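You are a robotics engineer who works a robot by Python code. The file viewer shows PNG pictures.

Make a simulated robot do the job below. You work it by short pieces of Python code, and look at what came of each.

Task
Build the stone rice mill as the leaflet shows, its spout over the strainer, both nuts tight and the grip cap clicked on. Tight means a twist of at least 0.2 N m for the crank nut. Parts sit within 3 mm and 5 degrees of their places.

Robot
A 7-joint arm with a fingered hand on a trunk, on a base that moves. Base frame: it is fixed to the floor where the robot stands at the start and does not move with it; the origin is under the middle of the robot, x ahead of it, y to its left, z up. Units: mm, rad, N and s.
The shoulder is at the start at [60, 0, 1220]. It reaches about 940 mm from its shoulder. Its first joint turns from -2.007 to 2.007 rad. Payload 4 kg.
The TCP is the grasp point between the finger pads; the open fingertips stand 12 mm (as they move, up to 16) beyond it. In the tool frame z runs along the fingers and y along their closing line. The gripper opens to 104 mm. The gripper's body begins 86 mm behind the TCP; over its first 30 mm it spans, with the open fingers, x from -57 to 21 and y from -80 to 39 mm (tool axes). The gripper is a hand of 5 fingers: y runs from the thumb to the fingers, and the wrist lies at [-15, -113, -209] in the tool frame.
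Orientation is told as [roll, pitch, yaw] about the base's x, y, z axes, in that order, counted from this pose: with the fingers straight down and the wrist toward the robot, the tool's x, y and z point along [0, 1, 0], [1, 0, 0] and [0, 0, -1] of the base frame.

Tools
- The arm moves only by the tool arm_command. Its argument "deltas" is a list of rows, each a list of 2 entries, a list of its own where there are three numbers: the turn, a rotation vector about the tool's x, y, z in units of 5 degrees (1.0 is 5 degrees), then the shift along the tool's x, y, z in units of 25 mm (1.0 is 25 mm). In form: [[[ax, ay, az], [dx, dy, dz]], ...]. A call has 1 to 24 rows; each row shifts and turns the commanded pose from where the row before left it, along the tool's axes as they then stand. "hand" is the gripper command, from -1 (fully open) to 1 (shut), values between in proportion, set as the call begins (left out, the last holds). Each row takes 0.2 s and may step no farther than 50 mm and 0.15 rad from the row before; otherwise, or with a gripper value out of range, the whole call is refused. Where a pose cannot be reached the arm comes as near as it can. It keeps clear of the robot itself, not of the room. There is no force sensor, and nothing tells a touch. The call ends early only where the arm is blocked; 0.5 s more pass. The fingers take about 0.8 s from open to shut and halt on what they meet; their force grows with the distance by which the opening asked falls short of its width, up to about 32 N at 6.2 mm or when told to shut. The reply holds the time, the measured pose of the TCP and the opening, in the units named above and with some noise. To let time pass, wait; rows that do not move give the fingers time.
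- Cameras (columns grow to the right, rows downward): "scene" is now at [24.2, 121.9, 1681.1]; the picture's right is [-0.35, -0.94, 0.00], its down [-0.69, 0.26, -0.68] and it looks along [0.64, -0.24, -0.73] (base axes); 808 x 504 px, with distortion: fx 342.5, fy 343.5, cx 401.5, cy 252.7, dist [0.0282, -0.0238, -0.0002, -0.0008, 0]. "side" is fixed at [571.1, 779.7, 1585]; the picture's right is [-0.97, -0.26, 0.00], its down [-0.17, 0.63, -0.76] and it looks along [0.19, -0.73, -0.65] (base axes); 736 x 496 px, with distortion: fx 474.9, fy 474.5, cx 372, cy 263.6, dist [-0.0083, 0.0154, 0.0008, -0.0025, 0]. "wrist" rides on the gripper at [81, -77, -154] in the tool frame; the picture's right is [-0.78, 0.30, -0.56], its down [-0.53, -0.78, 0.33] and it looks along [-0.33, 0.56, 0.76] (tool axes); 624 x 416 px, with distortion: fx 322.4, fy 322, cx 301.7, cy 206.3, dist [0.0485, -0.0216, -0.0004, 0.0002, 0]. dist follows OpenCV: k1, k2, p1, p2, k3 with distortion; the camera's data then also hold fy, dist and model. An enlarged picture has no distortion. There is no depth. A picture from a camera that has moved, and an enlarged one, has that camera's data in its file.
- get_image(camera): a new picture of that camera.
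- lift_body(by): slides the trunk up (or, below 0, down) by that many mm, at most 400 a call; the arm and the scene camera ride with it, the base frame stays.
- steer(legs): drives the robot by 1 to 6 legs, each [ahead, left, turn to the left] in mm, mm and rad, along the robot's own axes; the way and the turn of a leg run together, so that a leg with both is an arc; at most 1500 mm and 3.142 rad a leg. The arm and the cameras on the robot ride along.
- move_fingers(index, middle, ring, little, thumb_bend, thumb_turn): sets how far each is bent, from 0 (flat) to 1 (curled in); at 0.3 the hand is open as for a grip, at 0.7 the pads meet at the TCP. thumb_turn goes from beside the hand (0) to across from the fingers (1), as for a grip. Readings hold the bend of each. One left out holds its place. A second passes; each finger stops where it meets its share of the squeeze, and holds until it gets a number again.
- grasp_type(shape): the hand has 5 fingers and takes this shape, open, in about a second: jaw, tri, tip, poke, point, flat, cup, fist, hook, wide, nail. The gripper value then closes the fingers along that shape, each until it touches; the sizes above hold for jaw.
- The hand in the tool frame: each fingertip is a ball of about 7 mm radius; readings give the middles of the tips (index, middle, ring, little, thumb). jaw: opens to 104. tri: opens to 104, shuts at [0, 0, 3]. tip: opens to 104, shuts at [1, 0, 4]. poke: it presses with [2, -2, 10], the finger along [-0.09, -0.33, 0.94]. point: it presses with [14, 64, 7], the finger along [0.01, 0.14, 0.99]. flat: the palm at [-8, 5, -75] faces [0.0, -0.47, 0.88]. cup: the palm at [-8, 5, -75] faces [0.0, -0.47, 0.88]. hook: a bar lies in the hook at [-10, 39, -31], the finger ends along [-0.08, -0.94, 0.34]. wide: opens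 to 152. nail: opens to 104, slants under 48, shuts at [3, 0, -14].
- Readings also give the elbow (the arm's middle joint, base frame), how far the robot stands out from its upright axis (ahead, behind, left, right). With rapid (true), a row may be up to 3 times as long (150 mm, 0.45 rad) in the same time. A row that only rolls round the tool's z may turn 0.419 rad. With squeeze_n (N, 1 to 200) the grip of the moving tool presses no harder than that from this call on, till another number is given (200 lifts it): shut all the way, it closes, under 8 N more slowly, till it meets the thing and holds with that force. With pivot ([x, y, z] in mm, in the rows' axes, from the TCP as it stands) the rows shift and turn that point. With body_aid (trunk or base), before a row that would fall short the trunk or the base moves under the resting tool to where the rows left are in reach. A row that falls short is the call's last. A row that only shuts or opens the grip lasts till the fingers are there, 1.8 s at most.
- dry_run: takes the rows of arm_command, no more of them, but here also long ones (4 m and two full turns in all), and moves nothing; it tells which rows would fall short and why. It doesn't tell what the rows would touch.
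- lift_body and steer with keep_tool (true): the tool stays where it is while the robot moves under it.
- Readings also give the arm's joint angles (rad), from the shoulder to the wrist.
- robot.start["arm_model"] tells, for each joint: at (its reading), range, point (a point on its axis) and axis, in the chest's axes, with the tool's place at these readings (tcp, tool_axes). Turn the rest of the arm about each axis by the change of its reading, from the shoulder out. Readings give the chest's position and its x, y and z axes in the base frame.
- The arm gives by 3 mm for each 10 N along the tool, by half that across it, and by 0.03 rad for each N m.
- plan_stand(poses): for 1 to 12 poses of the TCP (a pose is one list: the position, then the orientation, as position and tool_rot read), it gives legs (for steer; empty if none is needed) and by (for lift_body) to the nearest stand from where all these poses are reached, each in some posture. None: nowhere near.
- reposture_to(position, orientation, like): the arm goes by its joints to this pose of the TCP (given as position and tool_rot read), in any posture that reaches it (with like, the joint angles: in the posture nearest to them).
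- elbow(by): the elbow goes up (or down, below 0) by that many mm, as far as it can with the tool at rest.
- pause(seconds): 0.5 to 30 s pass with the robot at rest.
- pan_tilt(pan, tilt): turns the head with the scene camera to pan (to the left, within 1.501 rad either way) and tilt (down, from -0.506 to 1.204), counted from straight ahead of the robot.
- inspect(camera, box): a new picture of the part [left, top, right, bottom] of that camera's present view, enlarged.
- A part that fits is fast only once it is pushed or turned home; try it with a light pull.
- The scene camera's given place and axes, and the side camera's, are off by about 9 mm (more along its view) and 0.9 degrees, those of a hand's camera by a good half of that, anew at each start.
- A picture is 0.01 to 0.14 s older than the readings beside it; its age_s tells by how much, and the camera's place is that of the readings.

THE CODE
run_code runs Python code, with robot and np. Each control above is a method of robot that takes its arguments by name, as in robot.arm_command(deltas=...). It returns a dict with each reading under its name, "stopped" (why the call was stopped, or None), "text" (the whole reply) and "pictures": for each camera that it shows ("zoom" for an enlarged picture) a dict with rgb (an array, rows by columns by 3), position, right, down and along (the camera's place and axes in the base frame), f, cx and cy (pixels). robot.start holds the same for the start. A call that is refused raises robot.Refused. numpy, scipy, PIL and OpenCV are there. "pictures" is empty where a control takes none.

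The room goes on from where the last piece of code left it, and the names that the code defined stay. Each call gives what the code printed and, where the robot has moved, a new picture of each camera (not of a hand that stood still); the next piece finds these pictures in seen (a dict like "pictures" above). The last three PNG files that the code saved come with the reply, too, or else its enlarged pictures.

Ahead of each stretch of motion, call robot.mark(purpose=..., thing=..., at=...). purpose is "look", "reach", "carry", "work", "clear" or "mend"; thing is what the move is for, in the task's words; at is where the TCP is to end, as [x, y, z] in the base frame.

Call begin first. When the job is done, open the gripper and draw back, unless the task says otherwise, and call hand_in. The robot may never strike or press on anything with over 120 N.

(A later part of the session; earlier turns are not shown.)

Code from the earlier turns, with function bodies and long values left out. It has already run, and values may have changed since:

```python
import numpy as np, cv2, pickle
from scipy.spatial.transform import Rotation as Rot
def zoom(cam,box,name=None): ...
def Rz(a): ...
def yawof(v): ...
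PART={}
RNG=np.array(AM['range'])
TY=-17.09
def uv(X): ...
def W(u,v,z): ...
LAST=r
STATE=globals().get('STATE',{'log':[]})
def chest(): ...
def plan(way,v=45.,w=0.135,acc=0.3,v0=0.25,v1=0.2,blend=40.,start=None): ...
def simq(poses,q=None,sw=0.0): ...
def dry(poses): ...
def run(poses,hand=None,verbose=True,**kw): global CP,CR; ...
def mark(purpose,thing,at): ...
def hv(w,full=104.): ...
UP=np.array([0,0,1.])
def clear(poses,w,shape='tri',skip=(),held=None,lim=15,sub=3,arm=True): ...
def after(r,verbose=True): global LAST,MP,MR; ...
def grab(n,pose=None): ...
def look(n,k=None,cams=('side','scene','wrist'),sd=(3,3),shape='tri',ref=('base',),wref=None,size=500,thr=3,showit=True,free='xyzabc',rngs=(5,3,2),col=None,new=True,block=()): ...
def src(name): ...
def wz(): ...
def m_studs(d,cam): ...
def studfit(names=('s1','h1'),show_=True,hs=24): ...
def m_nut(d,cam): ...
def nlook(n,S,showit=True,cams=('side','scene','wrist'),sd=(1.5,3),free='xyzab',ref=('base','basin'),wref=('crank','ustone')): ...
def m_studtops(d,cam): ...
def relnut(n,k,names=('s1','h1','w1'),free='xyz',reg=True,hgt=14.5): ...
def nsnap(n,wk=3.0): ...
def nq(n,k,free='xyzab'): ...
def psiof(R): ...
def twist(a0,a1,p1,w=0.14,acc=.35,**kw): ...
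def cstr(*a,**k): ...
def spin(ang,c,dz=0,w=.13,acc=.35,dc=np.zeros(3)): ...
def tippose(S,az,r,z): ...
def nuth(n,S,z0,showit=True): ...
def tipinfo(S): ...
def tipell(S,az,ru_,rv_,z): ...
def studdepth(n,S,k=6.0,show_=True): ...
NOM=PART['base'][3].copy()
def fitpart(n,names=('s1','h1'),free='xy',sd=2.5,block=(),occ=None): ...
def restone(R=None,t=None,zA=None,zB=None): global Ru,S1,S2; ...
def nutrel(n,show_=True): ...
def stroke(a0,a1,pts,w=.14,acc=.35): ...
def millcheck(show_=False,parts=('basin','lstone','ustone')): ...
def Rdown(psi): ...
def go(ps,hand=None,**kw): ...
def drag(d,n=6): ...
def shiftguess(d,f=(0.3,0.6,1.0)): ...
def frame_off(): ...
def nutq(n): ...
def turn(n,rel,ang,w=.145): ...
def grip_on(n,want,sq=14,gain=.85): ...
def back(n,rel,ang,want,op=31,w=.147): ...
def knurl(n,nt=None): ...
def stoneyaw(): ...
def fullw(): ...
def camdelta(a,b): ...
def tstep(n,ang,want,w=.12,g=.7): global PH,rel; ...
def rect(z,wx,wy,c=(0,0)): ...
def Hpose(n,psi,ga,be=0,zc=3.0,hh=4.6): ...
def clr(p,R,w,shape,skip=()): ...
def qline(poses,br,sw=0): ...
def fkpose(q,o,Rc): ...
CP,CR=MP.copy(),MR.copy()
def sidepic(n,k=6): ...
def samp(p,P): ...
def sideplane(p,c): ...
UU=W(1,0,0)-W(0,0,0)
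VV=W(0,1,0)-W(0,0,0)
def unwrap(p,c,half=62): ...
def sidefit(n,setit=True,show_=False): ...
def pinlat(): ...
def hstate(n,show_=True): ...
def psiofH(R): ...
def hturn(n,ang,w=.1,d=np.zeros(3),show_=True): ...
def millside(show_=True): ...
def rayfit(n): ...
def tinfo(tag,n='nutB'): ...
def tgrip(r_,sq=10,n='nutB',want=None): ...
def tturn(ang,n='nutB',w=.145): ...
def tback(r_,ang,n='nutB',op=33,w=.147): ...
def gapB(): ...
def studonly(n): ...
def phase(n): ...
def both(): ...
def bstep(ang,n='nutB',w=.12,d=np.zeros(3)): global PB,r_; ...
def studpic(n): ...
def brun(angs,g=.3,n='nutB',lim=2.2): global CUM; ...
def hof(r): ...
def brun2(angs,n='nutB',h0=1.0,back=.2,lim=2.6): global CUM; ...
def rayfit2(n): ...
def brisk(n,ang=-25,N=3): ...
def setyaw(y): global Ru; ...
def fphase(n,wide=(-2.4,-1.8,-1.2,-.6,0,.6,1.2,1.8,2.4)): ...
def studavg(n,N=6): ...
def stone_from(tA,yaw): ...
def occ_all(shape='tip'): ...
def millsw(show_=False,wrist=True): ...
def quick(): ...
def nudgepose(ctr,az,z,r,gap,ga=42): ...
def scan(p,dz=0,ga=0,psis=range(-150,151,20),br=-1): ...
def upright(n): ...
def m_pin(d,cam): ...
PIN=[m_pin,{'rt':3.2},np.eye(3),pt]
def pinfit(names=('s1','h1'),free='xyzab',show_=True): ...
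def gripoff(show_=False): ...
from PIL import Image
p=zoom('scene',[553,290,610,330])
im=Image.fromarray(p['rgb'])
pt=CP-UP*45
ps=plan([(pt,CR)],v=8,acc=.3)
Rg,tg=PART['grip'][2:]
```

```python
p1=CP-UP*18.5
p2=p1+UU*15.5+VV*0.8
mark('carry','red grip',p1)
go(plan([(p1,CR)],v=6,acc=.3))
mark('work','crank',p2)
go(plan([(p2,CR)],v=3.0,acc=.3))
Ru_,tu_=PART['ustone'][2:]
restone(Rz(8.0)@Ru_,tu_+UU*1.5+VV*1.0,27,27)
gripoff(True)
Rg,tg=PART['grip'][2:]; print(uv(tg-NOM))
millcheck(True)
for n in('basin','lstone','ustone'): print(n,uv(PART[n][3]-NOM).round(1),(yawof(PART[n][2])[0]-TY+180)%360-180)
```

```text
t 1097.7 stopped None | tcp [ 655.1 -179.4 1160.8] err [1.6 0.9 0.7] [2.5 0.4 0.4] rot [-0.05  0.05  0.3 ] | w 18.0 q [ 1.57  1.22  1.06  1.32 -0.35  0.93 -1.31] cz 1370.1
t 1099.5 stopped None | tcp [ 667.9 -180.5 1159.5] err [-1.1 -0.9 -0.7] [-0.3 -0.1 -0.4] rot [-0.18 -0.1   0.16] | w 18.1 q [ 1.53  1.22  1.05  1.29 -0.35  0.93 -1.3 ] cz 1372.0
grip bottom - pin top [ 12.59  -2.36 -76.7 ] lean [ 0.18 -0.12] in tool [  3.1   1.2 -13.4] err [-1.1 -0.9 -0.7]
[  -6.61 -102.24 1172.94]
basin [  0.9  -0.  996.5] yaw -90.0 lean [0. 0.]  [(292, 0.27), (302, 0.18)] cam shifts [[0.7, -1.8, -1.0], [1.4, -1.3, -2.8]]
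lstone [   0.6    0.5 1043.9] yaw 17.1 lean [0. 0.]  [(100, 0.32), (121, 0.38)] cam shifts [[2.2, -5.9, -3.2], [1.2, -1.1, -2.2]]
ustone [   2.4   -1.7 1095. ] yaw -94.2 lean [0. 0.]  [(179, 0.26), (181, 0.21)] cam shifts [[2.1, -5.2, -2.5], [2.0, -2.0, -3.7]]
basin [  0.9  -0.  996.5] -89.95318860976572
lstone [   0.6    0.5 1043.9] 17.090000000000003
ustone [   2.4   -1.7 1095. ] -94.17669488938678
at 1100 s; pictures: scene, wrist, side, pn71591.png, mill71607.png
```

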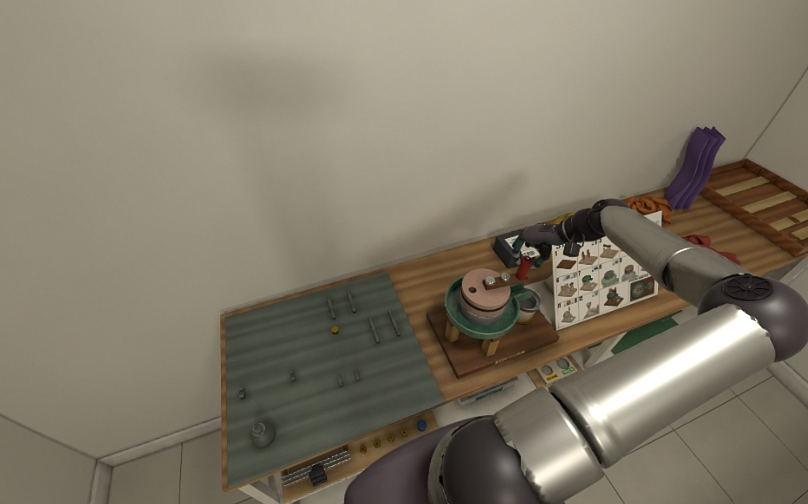

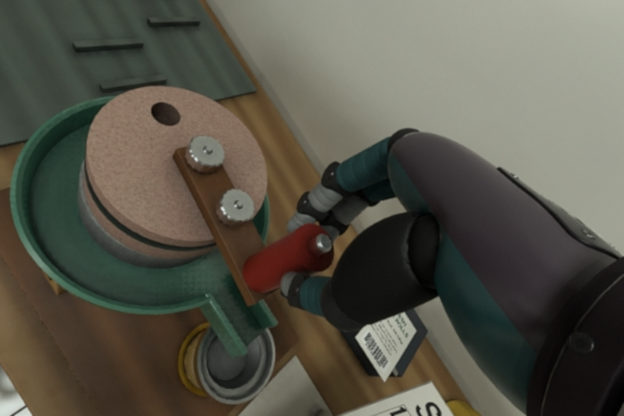

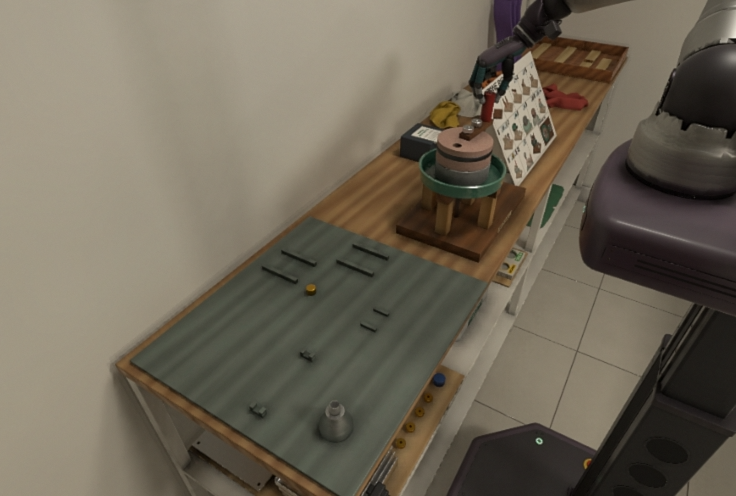

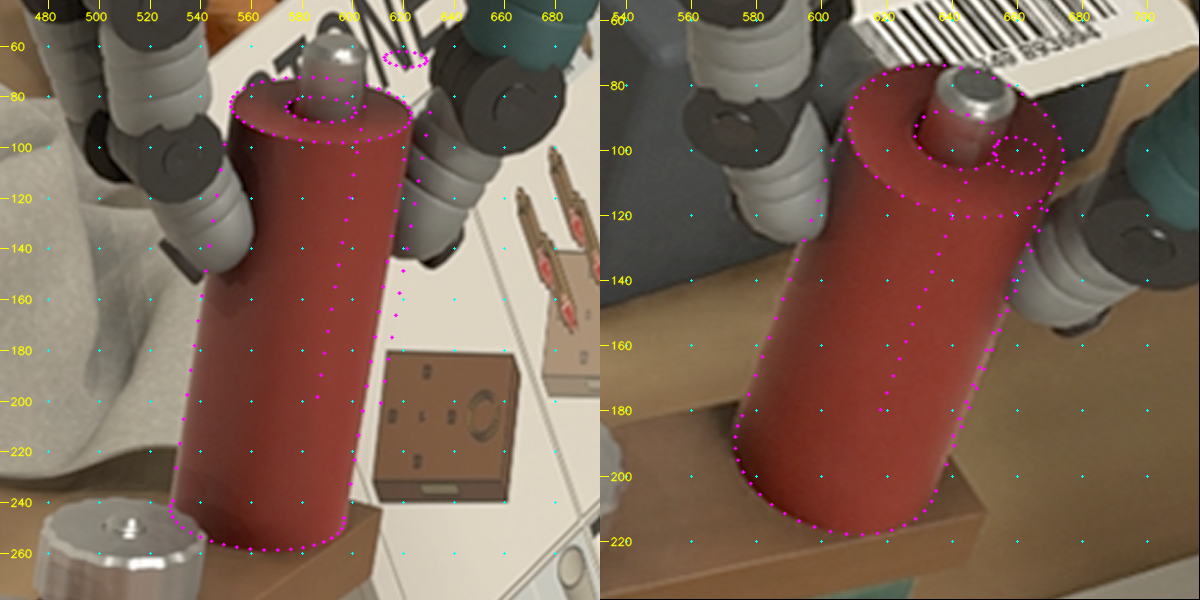

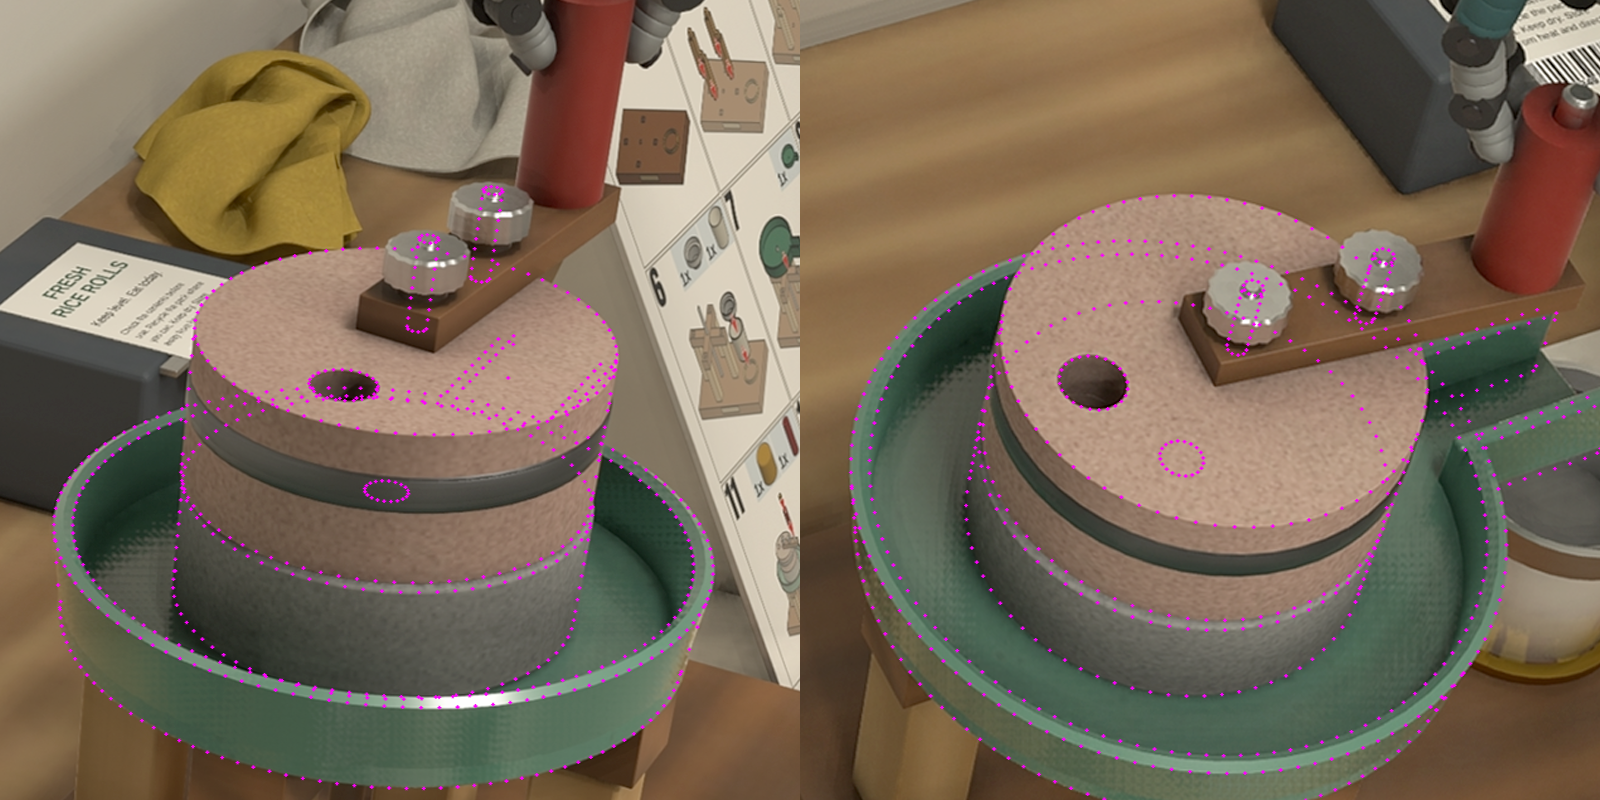

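```python
p2=CP+UU*4.5+VV*3.5
mark('work','crank',p2)
go(plan([(p2,CR)],v=2.0,acc=.3))
Ru_,tu_=PART['ustone'][2:]
restone(Rz(2.0)@Ru_,tu_+UU*0.6+VV*1.0,27,27)
gripoff(False)
Rg,tg=PART['grip'][2:]; print(uv(tg-NOM))
millcheck(False)
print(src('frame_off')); frame_off()
```

```text
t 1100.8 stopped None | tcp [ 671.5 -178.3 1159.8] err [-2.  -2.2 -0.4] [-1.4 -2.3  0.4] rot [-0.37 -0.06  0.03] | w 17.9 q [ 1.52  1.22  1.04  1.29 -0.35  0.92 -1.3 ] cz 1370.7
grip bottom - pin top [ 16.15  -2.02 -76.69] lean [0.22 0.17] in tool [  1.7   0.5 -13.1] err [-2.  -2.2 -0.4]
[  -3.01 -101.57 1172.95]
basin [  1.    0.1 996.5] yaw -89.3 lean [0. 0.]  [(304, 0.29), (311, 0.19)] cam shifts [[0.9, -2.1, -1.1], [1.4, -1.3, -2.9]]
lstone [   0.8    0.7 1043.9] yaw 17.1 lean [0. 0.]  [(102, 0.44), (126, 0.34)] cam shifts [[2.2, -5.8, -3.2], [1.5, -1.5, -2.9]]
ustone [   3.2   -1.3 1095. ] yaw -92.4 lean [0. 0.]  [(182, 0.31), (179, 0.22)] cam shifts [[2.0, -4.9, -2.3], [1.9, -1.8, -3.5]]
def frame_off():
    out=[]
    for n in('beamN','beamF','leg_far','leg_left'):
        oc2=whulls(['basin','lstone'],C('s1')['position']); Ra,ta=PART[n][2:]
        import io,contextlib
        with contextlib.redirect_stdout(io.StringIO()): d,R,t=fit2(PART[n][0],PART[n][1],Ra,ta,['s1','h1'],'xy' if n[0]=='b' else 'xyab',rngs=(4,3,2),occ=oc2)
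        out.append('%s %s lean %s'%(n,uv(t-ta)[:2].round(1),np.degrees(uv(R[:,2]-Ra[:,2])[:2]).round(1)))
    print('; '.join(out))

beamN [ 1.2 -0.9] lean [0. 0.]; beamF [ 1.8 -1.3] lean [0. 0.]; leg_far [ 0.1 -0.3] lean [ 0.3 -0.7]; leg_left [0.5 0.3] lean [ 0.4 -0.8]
at 1101 s; pictures: scene, wrist, side, 6699_zoom.png, 6700_zoom.png, 6701_zoom.png
```

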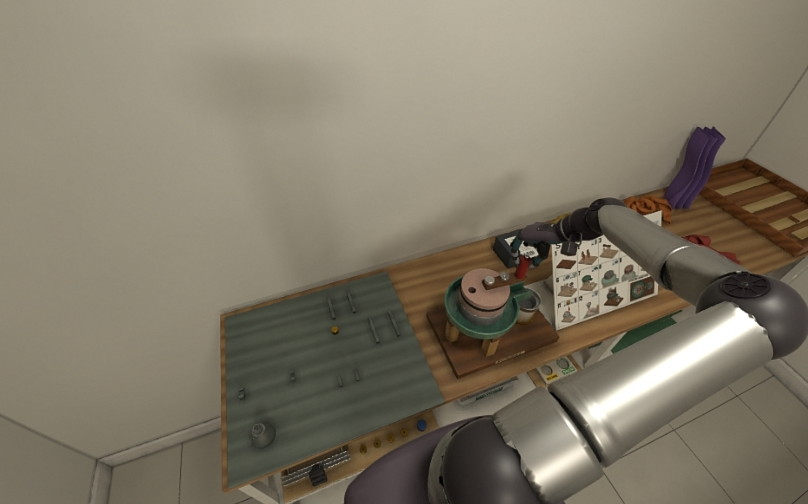

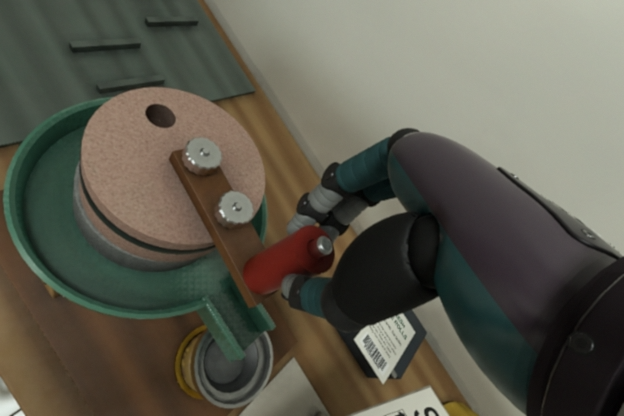

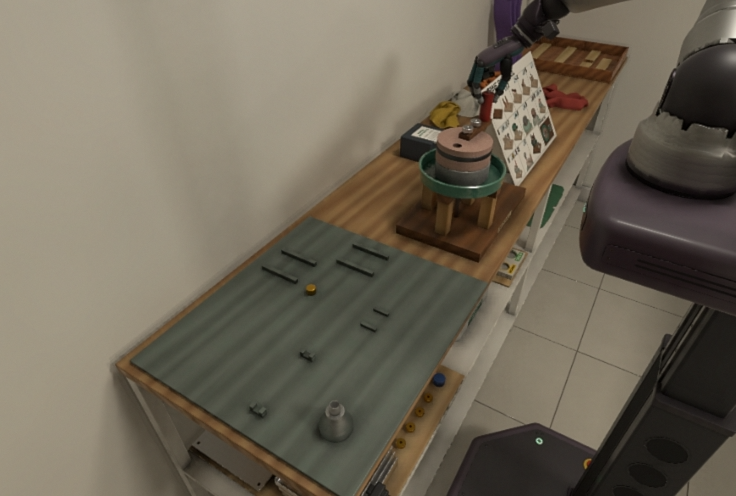

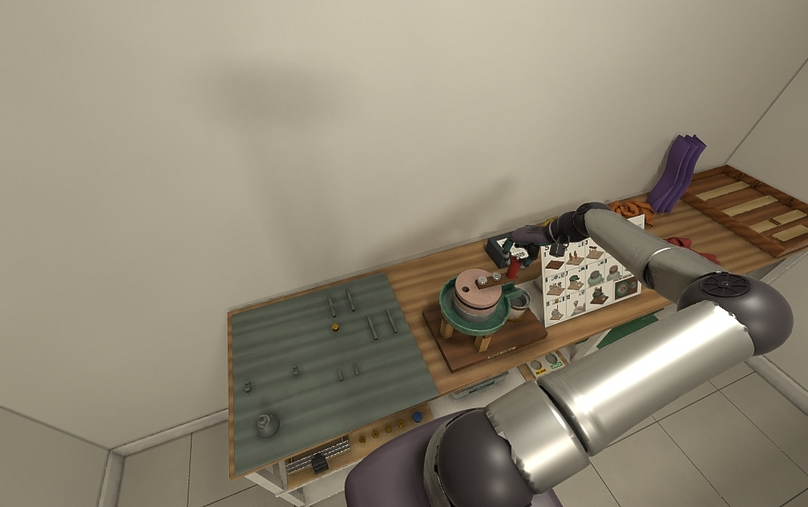

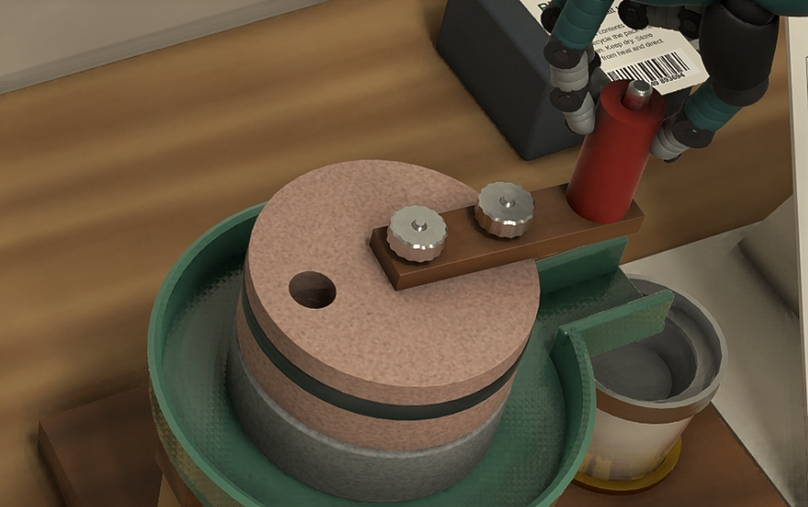

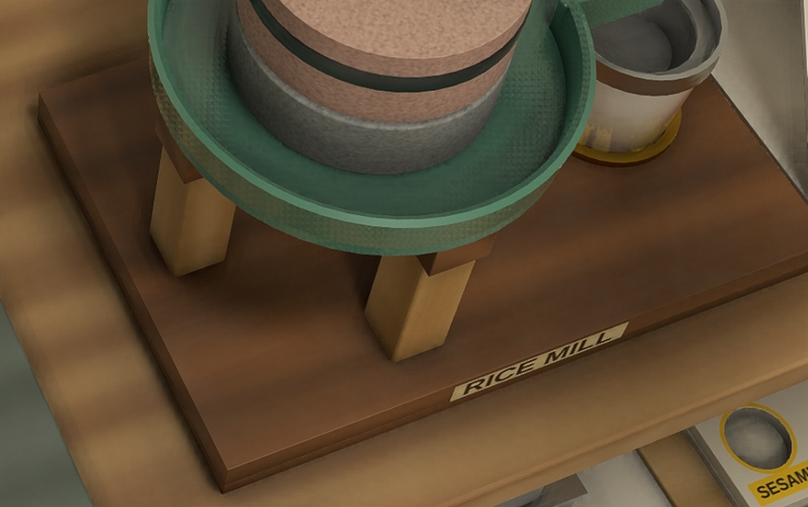

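```python
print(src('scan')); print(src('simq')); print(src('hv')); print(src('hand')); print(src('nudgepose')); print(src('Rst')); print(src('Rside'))
print(RNG)
print(uv(PART['cap'][3]), PART['cap'][1])
look('cap',cams=('side','scene'),sd=(3,0.01),shape=None,ref=None,free='xyz')
print(uv(PART['cap'][3]))
```

```text
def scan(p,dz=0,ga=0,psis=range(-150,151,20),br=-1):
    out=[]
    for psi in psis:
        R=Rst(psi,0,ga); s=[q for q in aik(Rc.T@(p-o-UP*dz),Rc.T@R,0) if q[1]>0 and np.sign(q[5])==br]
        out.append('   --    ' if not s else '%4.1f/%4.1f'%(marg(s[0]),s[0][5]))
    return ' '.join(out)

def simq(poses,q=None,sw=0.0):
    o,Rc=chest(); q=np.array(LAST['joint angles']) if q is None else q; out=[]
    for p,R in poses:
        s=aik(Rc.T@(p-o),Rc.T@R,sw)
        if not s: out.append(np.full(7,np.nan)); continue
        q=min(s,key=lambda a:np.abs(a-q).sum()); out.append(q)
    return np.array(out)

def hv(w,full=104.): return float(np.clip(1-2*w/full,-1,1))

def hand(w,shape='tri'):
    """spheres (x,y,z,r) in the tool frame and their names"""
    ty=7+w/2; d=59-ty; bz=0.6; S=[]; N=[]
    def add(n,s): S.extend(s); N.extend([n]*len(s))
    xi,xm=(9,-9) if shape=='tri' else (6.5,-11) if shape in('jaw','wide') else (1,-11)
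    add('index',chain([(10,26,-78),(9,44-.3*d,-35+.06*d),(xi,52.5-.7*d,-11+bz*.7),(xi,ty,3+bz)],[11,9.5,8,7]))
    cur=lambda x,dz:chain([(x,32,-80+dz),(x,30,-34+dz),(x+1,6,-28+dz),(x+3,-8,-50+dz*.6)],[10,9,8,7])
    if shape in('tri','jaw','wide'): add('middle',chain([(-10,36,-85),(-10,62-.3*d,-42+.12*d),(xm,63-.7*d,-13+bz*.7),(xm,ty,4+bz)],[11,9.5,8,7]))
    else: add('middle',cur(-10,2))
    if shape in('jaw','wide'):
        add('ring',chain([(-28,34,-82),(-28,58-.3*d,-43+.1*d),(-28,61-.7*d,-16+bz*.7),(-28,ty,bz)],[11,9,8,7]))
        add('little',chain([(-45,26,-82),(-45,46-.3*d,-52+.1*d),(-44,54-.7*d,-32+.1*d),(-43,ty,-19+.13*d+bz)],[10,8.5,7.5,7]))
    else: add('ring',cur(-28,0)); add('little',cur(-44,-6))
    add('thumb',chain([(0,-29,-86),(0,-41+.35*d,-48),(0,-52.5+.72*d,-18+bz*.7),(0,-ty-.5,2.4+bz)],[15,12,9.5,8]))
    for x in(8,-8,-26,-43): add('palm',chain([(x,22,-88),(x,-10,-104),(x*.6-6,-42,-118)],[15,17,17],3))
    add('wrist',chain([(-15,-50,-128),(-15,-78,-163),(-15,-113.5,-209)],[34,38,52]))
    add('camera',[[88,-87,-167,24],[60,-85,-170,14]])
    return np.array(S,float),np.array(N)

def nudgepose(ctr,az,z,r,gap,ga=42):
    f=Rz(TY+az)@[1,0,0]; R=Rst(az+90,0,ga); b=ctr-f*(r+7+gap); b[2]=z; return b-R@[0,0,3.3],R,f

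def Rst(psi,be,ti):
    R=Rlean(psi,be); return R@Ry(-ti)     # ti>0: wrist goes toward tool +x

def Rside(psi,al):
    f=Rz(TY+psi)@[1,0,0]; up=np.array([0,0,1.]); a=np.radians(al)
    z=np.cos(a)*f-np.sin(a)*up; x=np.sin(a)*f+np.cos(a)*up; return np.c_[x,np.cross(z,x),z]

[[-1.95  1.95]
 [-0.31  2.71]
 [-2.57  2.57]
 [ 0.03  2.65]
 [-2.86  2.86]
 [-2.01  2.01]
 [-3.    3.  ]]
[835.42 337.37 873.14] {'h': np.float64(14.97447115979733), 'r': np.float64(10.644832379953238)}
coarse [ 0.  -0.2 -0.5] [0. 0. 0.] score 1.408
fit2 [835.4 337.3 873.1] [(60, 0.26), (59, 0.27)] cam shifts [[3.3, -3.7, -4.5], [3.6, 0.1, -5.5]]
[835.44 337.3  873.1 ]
at 1101 s; pictures: c717139.png
```

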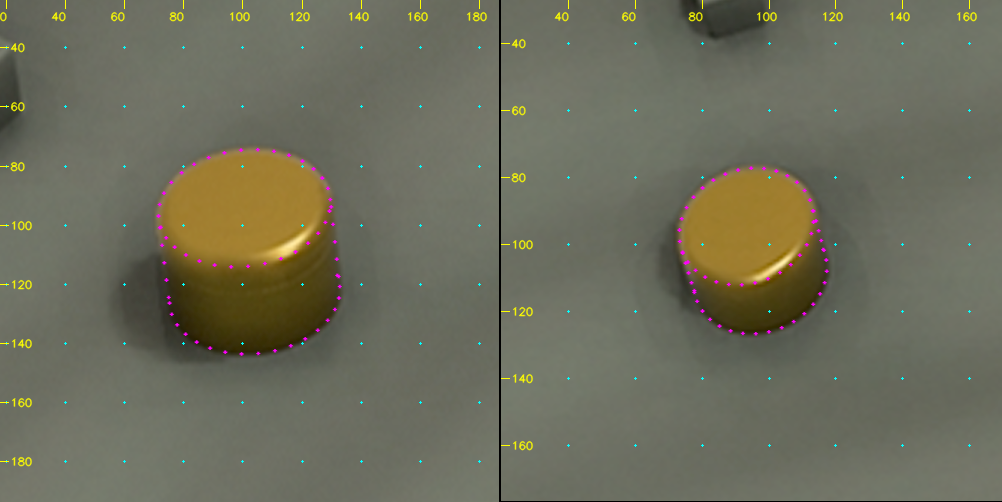

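```python
o,Rc=chest()
pc=PART['cap'][3].copy(); pc[2]=870.5
pp=NOM+UU*-3+VV*-101.5; pp[2]=1186
psis=range(-90,101,15)
print('       '+' '.join('%9d'%a for a in psis))
for br in(1,-1):
    print(br,'cap ',scan(pc,0,0,psis,br)); print(br,'cap+',scan(pc+UP*80,0,0,psis,br))
    m=(pc+pp)/2; m[2]=1200; print(br,'mid ',scan(m,0,0,psis,br))
    print(br,'pin ',scan(pp,0,0,psis,br)); print(br,'pin+',scan(pp+UP*50,0,0,psis,br))
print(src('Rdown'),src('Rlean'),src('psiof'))
print(uv(o), LAST['elbow'] if 'elbow' in LAST else LAST.keys())
```

```text
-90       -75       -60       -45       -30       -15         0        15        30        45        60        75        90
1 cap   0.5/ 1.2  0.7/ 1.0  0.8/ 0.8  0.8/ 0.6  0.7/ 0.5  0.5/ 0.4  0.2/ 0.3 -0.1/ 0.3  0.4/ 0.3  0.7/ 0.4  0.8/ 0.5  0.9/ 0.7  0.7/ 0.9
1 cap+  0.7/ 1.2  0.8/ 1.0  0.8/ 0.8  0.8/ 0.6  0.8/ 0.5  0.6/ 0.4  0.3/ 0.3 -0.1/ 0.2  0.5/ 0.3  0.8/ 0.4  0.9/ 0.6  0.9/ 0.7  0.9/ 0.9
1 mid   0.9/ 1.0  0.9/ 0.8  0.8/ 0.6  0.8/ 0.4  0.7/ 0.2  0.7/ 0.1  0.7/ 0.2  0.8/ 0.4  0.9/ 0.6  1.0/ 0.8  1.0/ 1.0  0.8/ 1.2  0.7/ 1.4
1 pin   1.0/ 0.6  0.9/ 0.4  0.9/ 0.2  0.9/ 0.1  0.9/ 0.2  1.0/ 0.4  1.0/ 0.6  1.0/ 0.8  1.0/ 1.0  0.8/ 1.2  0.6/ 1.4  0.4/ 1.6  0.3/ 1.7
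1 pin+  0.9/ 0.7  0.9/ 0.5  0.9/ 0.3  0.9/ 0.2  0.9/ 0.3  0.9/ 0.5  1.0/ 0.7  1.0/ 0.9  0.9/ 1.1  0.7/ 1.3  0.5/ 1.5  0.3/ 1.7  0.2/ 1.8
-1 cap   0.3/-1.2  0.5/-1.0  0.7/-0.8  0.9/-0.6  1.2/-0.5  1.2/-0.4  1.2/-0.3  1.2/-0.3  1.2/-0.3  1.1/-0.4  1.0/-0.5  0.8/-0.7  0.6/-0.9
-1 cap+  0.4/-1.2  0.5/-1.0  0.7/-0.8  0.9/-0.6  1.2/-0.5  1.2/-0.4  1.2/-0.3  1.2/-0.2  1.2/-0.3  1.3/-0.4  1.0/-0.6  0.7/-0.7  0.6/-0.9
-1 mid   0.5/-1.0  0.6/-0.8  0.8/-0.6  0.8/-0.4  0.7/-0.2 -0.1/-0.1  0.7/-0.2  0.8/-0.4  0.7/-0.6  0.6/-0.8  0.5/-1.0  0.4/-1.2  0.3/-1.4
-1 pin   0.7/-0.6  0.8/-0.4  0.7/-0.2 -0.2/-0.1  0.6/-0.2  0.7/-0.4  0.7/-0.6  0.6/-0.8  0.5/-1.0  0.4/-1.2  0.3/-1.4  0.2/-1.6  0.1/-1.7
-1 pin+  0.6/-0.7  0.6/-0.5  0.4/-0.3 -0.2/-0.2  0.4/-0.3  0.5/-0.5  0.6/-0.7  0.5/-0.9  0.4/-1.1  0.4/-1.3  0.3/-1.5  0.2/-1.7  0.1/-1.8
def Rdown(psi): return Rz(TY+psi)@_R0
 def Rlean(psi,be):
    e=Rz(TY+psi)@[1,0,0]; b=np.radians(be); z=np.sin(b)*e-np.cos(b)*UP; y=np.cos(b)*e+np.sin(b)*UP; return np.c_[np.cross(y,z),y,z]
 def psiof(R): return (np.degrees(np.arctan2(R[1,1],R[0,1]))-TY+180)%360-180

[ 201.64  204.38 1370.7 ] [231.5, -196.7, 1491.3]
at 1101 s; pictures: none, as the robot has not moved
```

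```python
Rcap=Rdown(60)
a0=CP+UP*50
hov=pc+UP*32
mid=(a0+hov)/2; mid[2]=1215
way=[(a0+UP*10,CR,25),(W(790,200,1200),Rdown(58),120),(pc+UP*130,Rcap,60),(hov,Rcap)]
ps=plan(way,v=48)
print(len(ps)); clear(ps,48,'tri',lim=30); print(dry(ps)); print(simq(ps)[::3].round(2))
```

```text
19
clear: grip/thumb 6.6@0, grip/index 14.2@0, grip/middle 14.3@0, crank/thumb 17.0@1, crank/middle 21.2@0, crank/index 21.2@0, crank/ring 24.8@0, cap/thumb 25.4@18, cap/middle 25.7@18, cap/index 26.4@18, grip/ring 28.0@0 of 19
every row is in reach
fingertips at the last pose, as now bent (base frame): [[901.0, 96.0, 898.0], [912.0, 82.0, 899.0], [911.0, 58.0, 968.0], [918.0, 48.0, 973.0], [884.0, 65.0, 899.0]]
[[ 0.97  0.9  -0.    1.29  0.79  1.07 -1.92]
 [ 0.84  0.75 -0.    1.45  0.8   1.04 -1.91]
 [ 0.58  0.68 -0.    1.59  0.85  0.93 -1.92]
 [ 0.31  0.72 -0.    1.6   0.9   0.82 -1.88]
 [ 0.1   0.93 -0.    1.51  1.04  0.68 -1.95]
 [-0.03  1.24  0.    1.3   1.21  0.57 -2.05]
 [-0.04  1.46  0.    1.13  1.29  0.55 -2.14]]
at 1101 s; pictures: scene, wrist, side
```

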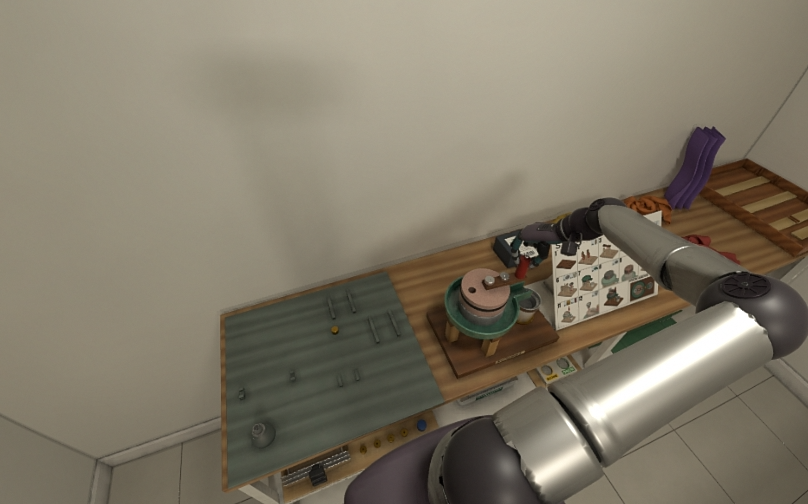

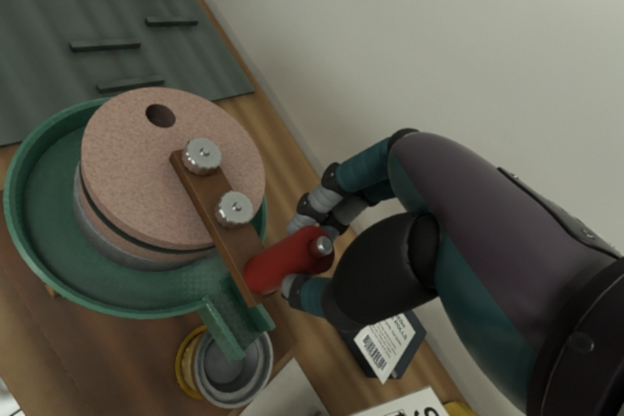

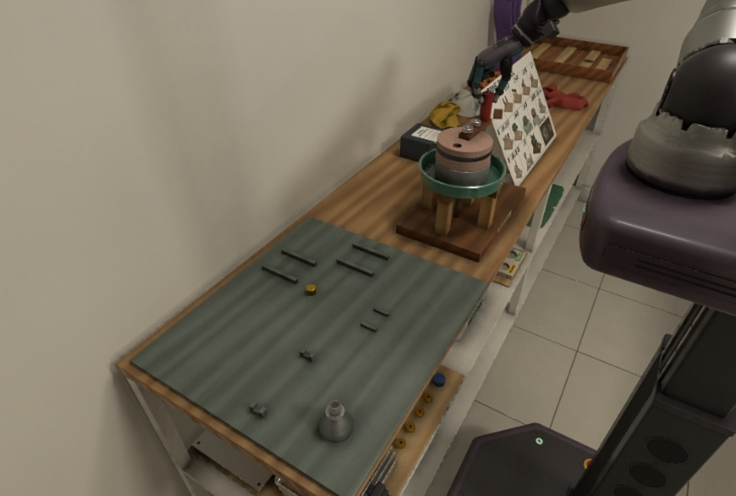

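```python
print(PART['grip'][1])
mark('clear','red grip',CP+UP*55)
run([(CP,CR)],hand=hv(46,102))
STATE['held']=None
mark('reach','grip cap',pc)
go(ps)
look('cap',cams=('side','scene','wrist'),sd=(3,0.01),shape='tri',ref=None,free='xyz')
print(uv(PART['cap'][3]), (MR.T@(PART['cap'][3]-MP)).round(1))
```

```text
{'h': np.float64(65.6119318220249), 'r': np.float64(13.801053878393438), 'ri': np.float64(5.3317577400459975), 'n': 14}
t 1102.5 stopped None | tcp [ 674.8 -176.5 1159.6] err [ 1.3 -0.5 -0.6] [ 1.2  1.4 -0.9] rot [-0.18 -0.11  0.22] | w 47.5 q [ 1.52  1.22  1.05  1.29 -0.35  0.92 -1.29] cz 1371.1
t 1107.7 stopped None | tcp [833.4 336.2 902.3] err [-2.  -1.1 -0.2] [ 0.1  0.4 -0.6] rot [-0.1  -0.01  0.04] | w 47.5 q [ 0.42  1.66  0.82  1.15 -0.55  0.33 -1.03] cz 1370.8
coarse [ 0.1 -0.5 -1.4] [0. 0. 0.] score 2.025
fit2 [835.3 337.4 873.3] [(56, 0.23), (58, 0.25), (59, 0.34)] cam shifts [[5.1, -5.9, -7.2], [4.9, -0.1, -7.7], [2.2, 1.4, -2.0]]
[835.29 337.35 873.27] [-1.1  2.  29. ]
at 1108 s; pictures: scene, wrist, side, c717588.png
```

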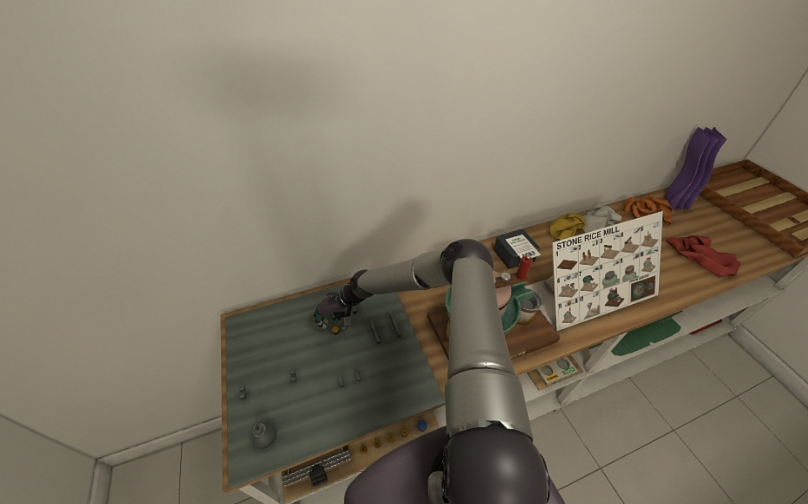

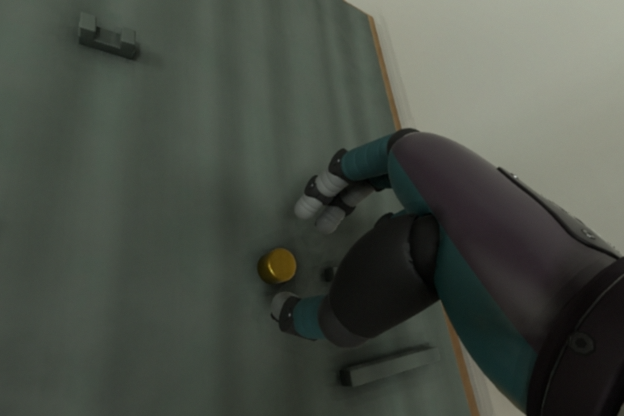

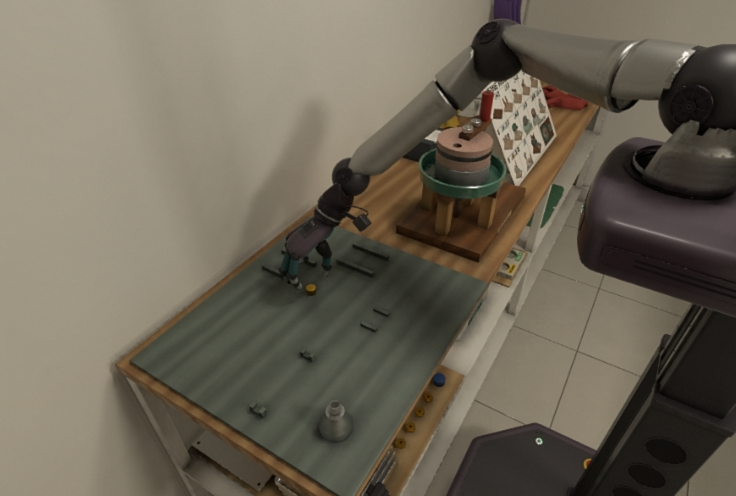

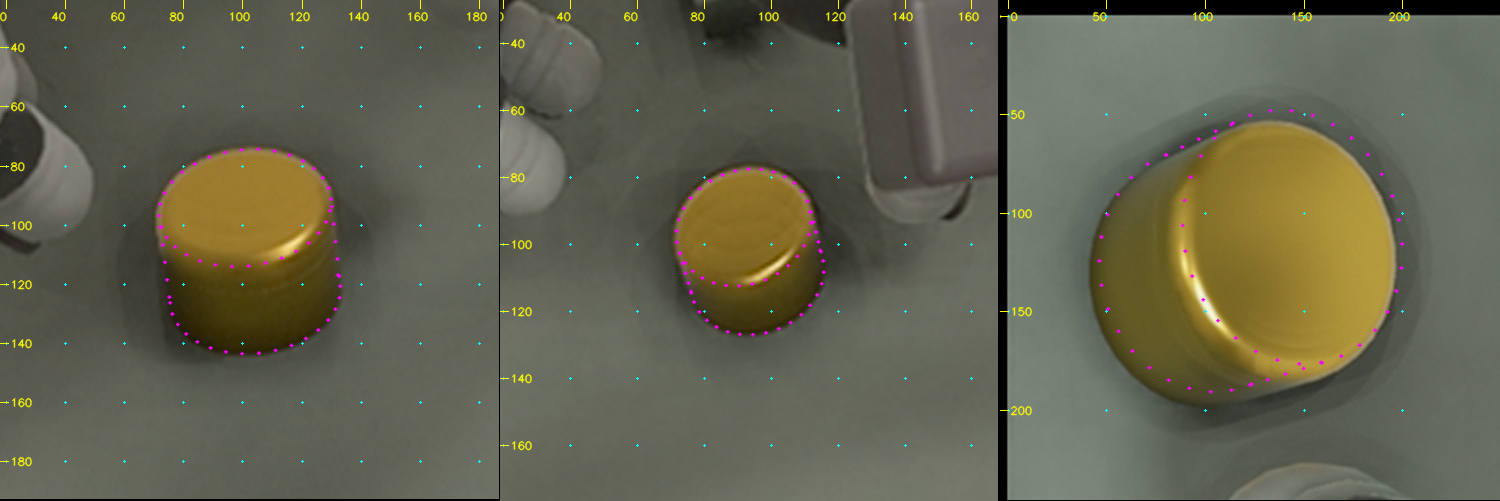

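```python
print({k:v for k,v in LAST.items() if 'tip' in k or 'finger' in k})
tc=PART['cap'][3].copy()
want=tc-Rcap@[1.2,1.5,0]; want[2]=870.8
tgt=want-0.6*(MP-CP)*[1,1,0]
go(plan([(tgt,Rcap)],v=10),hand=hv(38,102))
print('cap in tool',(MR.T@(tc-MP)).round(1))
print({k:v for k,v in LAST.items() if 'tip' in k or 'finger' in k})
```

```text
{'fingertips': [[8.8, 29.2, 4.3], [-9.5, 30.7, 3.5], [-24.4, -7.0, -56.1], [-35.6, -8.1, -62.4], [0.0, -32.5, 3.1]]}
t 1109.4 stopped None | tcp [832.7 337.4 869.7] err [-4.2  1.3 -1.1] [-2.5  0.3  0.3] rot [-0.08  0.04  0.47] | w 38.2 q [ 0.41  1.74  0.84  1.06 -0.56  0.35 -1.09] cz 1370.8
cap in tool [-2.3  1.3 -3.6]
{'fingertips': [[9.1, 25.8, 4.1], [-8.4, 25.0, 3.9], [-25.0, -7.4, -55.3], [-35.6, -8.1, -62.4], [0.3, -27.4, 2.9]]}
at 1109 s; pictures: scene, wrist, side
```

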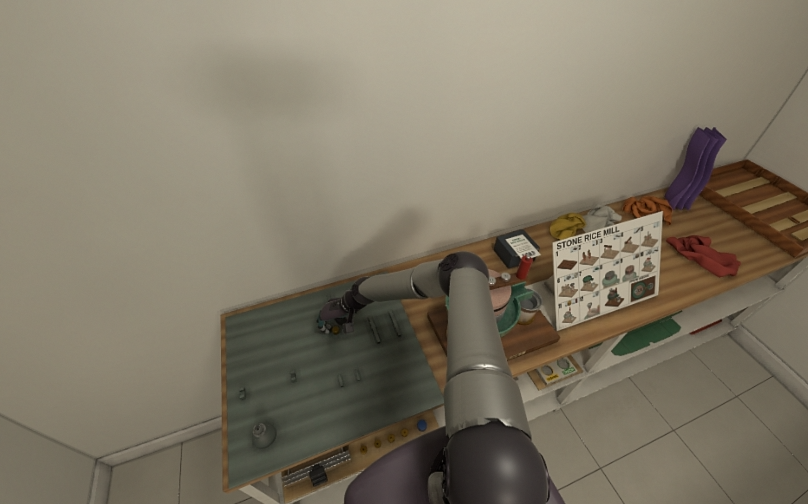

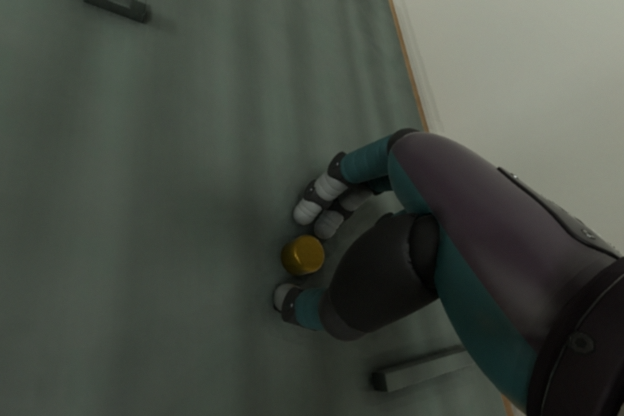

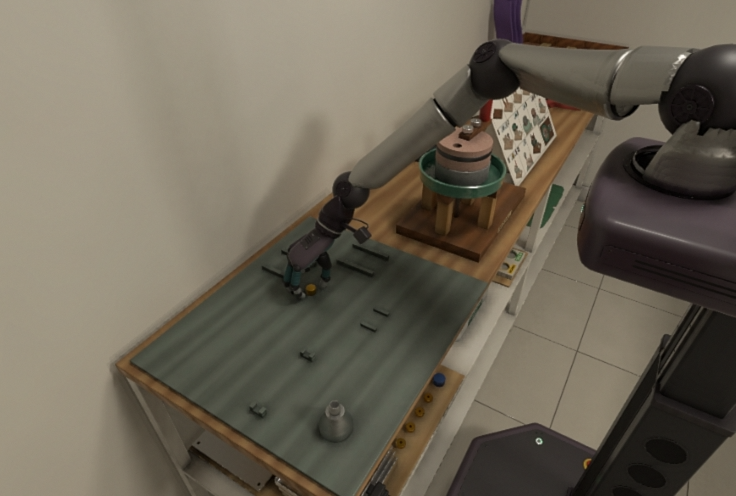

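```python
go([(CP+Rcap@[-1.4,0,0]+UP*.5,Rcap),(CP+Rcap@[-2.8,0,0]+UP*1.0,Rcap)])
print('cap in tool',(MR.T@(tc-MP)).round(1))
run([(CP,CR)],hand=1.0,squeeze_n=14)
print(LAST['fingertips'])
look('cap',cams=('side','scene','wrist'),sd=(1.5,0.01),shape='tri',ref=None,free='xyzab')
print(uv(PART['cap'][3]), (MR.T@(PART['cap'][3]-MP)).round(1), np.degrees(uv(PART['cap'][2][:,2])[:2]))
```

```text
t 1110.1 stopped None | tcp [836.1 336.3 871.6] err [-3.1  1.6 -0.2] [-2.   1.8  0.1] rot [-0.14  0.08  0.46] | w 38.2 q [ 0.41  1.74  0.84  1.06 -0.56  0.35 -1.1 ] cz 1370.8
cap in tool [ 1.2  0.5 -1.7]
t 1112.0 stopped None | tcp [836.4 336.2 871.6] err [-2.9  1.5 -0.2] [-1.7  1.8  0.2] rot [-0.15  0.07  0.45] | w 15.0 q [ 0.41  1.74  0.84  1.06 -0.56  0.35 -1.1 ] cz 1370.8
[[7.6, 16.7, 3.8], [-9.9, 12.0, 3.4], [-24.8, -6.4, -61.9], [-35.7, -8.2, -67.4], [1.5, -13.1, 1.2]]
coarse [0.1 2.  0.7] [0. 0. 0.] score 1.928
fit2 [835.6 340.1 874.8] [(31, 0.39), (32, 0.19), (29, 0.32)] cam shifts [[3.0, -3.5, -4.3], [2.0, 0.1, -3.0], [1.0, -0.0, -0.6]]
[835.64 340.05 874.82] [ 2.5  3.  -3.2] [2.41 7.29]
at 1112 s; pictures: scene, wrist, side, c717941.png
```

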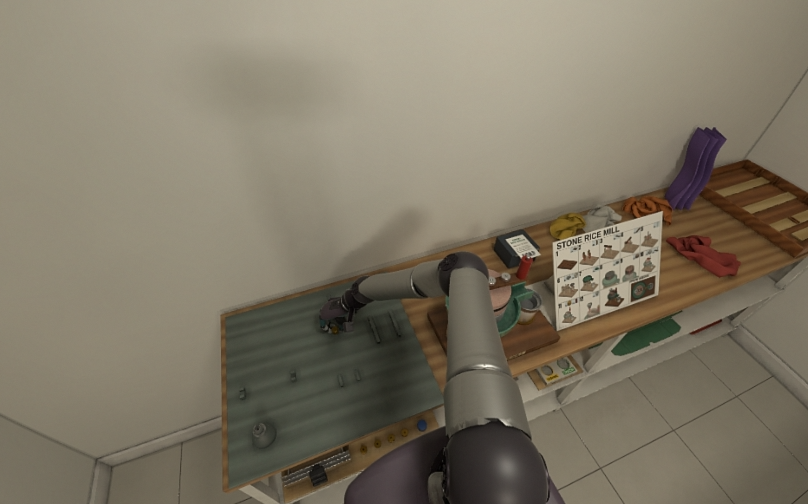

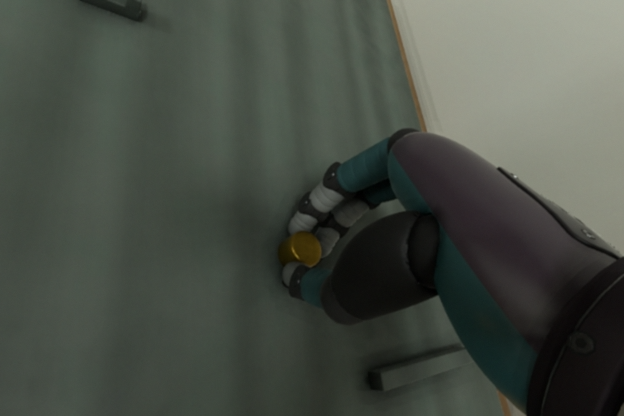

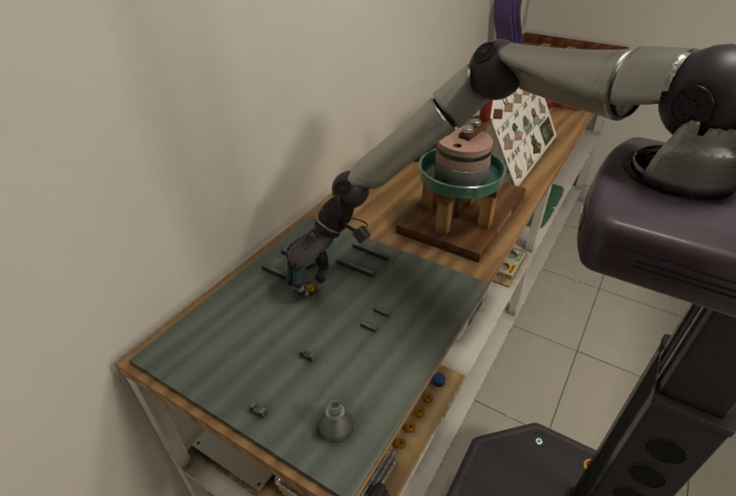

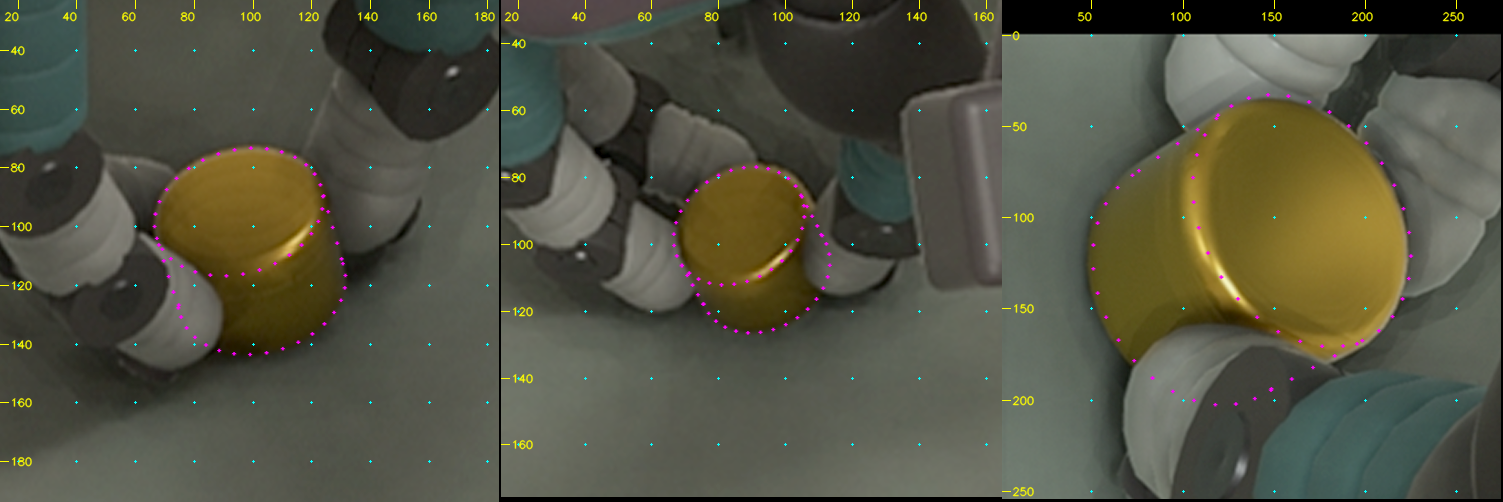

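```python
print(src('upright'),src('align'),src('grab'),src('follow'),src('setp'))
STATE['held']='cap'; grab('cap')
# fresh pin estimate
PIN[3]=NOM+UU*-3.0+VV*-101.6; PIN[3][2]=1184.0; PIN[2]=np.eye(3)
Rc_,tc_=PART['cap'][2:]; ax_t=MR.T@Rc_[:,2]; top_t=MR.T@(tc_-MP); print(ax_t,top_t,PIN[1])
```

```text
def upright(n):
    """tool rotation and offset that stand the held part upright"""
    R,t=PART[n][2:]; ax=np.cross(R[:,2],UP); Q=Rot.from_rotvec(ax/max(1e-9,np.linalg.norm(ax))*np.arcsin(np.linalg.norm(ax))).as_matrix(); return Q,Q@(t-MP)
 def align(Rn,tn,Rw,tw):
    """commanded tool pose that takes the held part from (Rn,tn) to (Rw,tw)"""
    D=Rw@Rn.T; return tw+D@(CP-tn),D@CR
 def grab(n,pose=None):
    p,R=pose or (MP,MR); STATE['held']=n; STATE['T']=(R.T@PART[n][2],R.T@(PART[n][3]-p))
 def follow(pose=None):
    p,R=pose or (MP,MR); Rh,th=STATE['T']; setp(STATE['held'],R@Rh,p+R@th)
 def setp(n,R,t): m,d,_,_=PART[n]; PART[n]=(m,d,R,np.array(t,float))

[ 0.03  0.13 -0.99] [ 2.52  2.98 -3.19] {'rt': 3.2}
at 1112 s; pictures: none, as the robot has not moved
```

```python
def level_for(ax_t,psi):
    R=Rdown(psi); a=R@ax_t; c=np.cross(a,UP); return Rot.from_rotvec(c/np.linalg.norm(c)*np.arcsin(np.linalg.norm(c))).as_matrix()@R
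Rpin=level_for(ax_t,45)
captop=PIN[3]+UP*(15+15)
phov=captop-Rpin@top_t
way=[(CP+UP*130,CR,60),(W(790,200,1235),Rdown(58),120),(phov+UP*30+VV*10,Rpin,25),(phov,Rpin)]
ps=plan(way,v=45)
print(len(ps)); clear(ps,17,'tri',held=('cap',(MP,MR)),lim=30); print(dry(ps)); print(simq(ps)[::3].round(2))
```

```text
20
clear: crank/HELD 17.0@19, mat/HELD 18.5@0, crank/thumb 19.3@19, mat/middle 20.0@0, crank/middle 20.2@19, mat/thumb 20.6@0, crank/index 21.0@19, mat/index 21.0@0, grip/thumb 24.6@19, table/HELD 25.3@0, grip/HELD 26.0@19, table/middle 26.8@0, table/thumb 27.4@0, table/index 27.8@0, grip/middle 27.9@19, grip/index 29.2@19 of 20
every row is in reach
fingertips at the last pose, as now bent (base frame): [[601.0, -354.0, 1209.0], [606.0, -372.0, 1209.0], [590.0, -399.0, 1269.0], [594.0, -410.0, 1275.0], [579.0, -374.0, 1207.0]]
[[-0.03  1.49  0.    1.09  1.29  0.56 -2.15]
 [-0.01  1.19  0.    1.33  1.18  0.59 -2.03]
 [ 0.1   0.89 -0.    1.51  1.01  0.7  -1.91]
 [ 0.29  0.67 -0.    1.58  0.86  0.88 -1.85]
 [ 0.57  0.65 -0.    1.56  0.83  1.05 -1.96]
 [ 0.83  0.76 -0.    1.38  0.79  1.23 -2.03]
 [ 1.    0.93 -0.    1.11  0.76  1.39 -2.03]]
at 1112 s; pictures: scene, wrist, side
```

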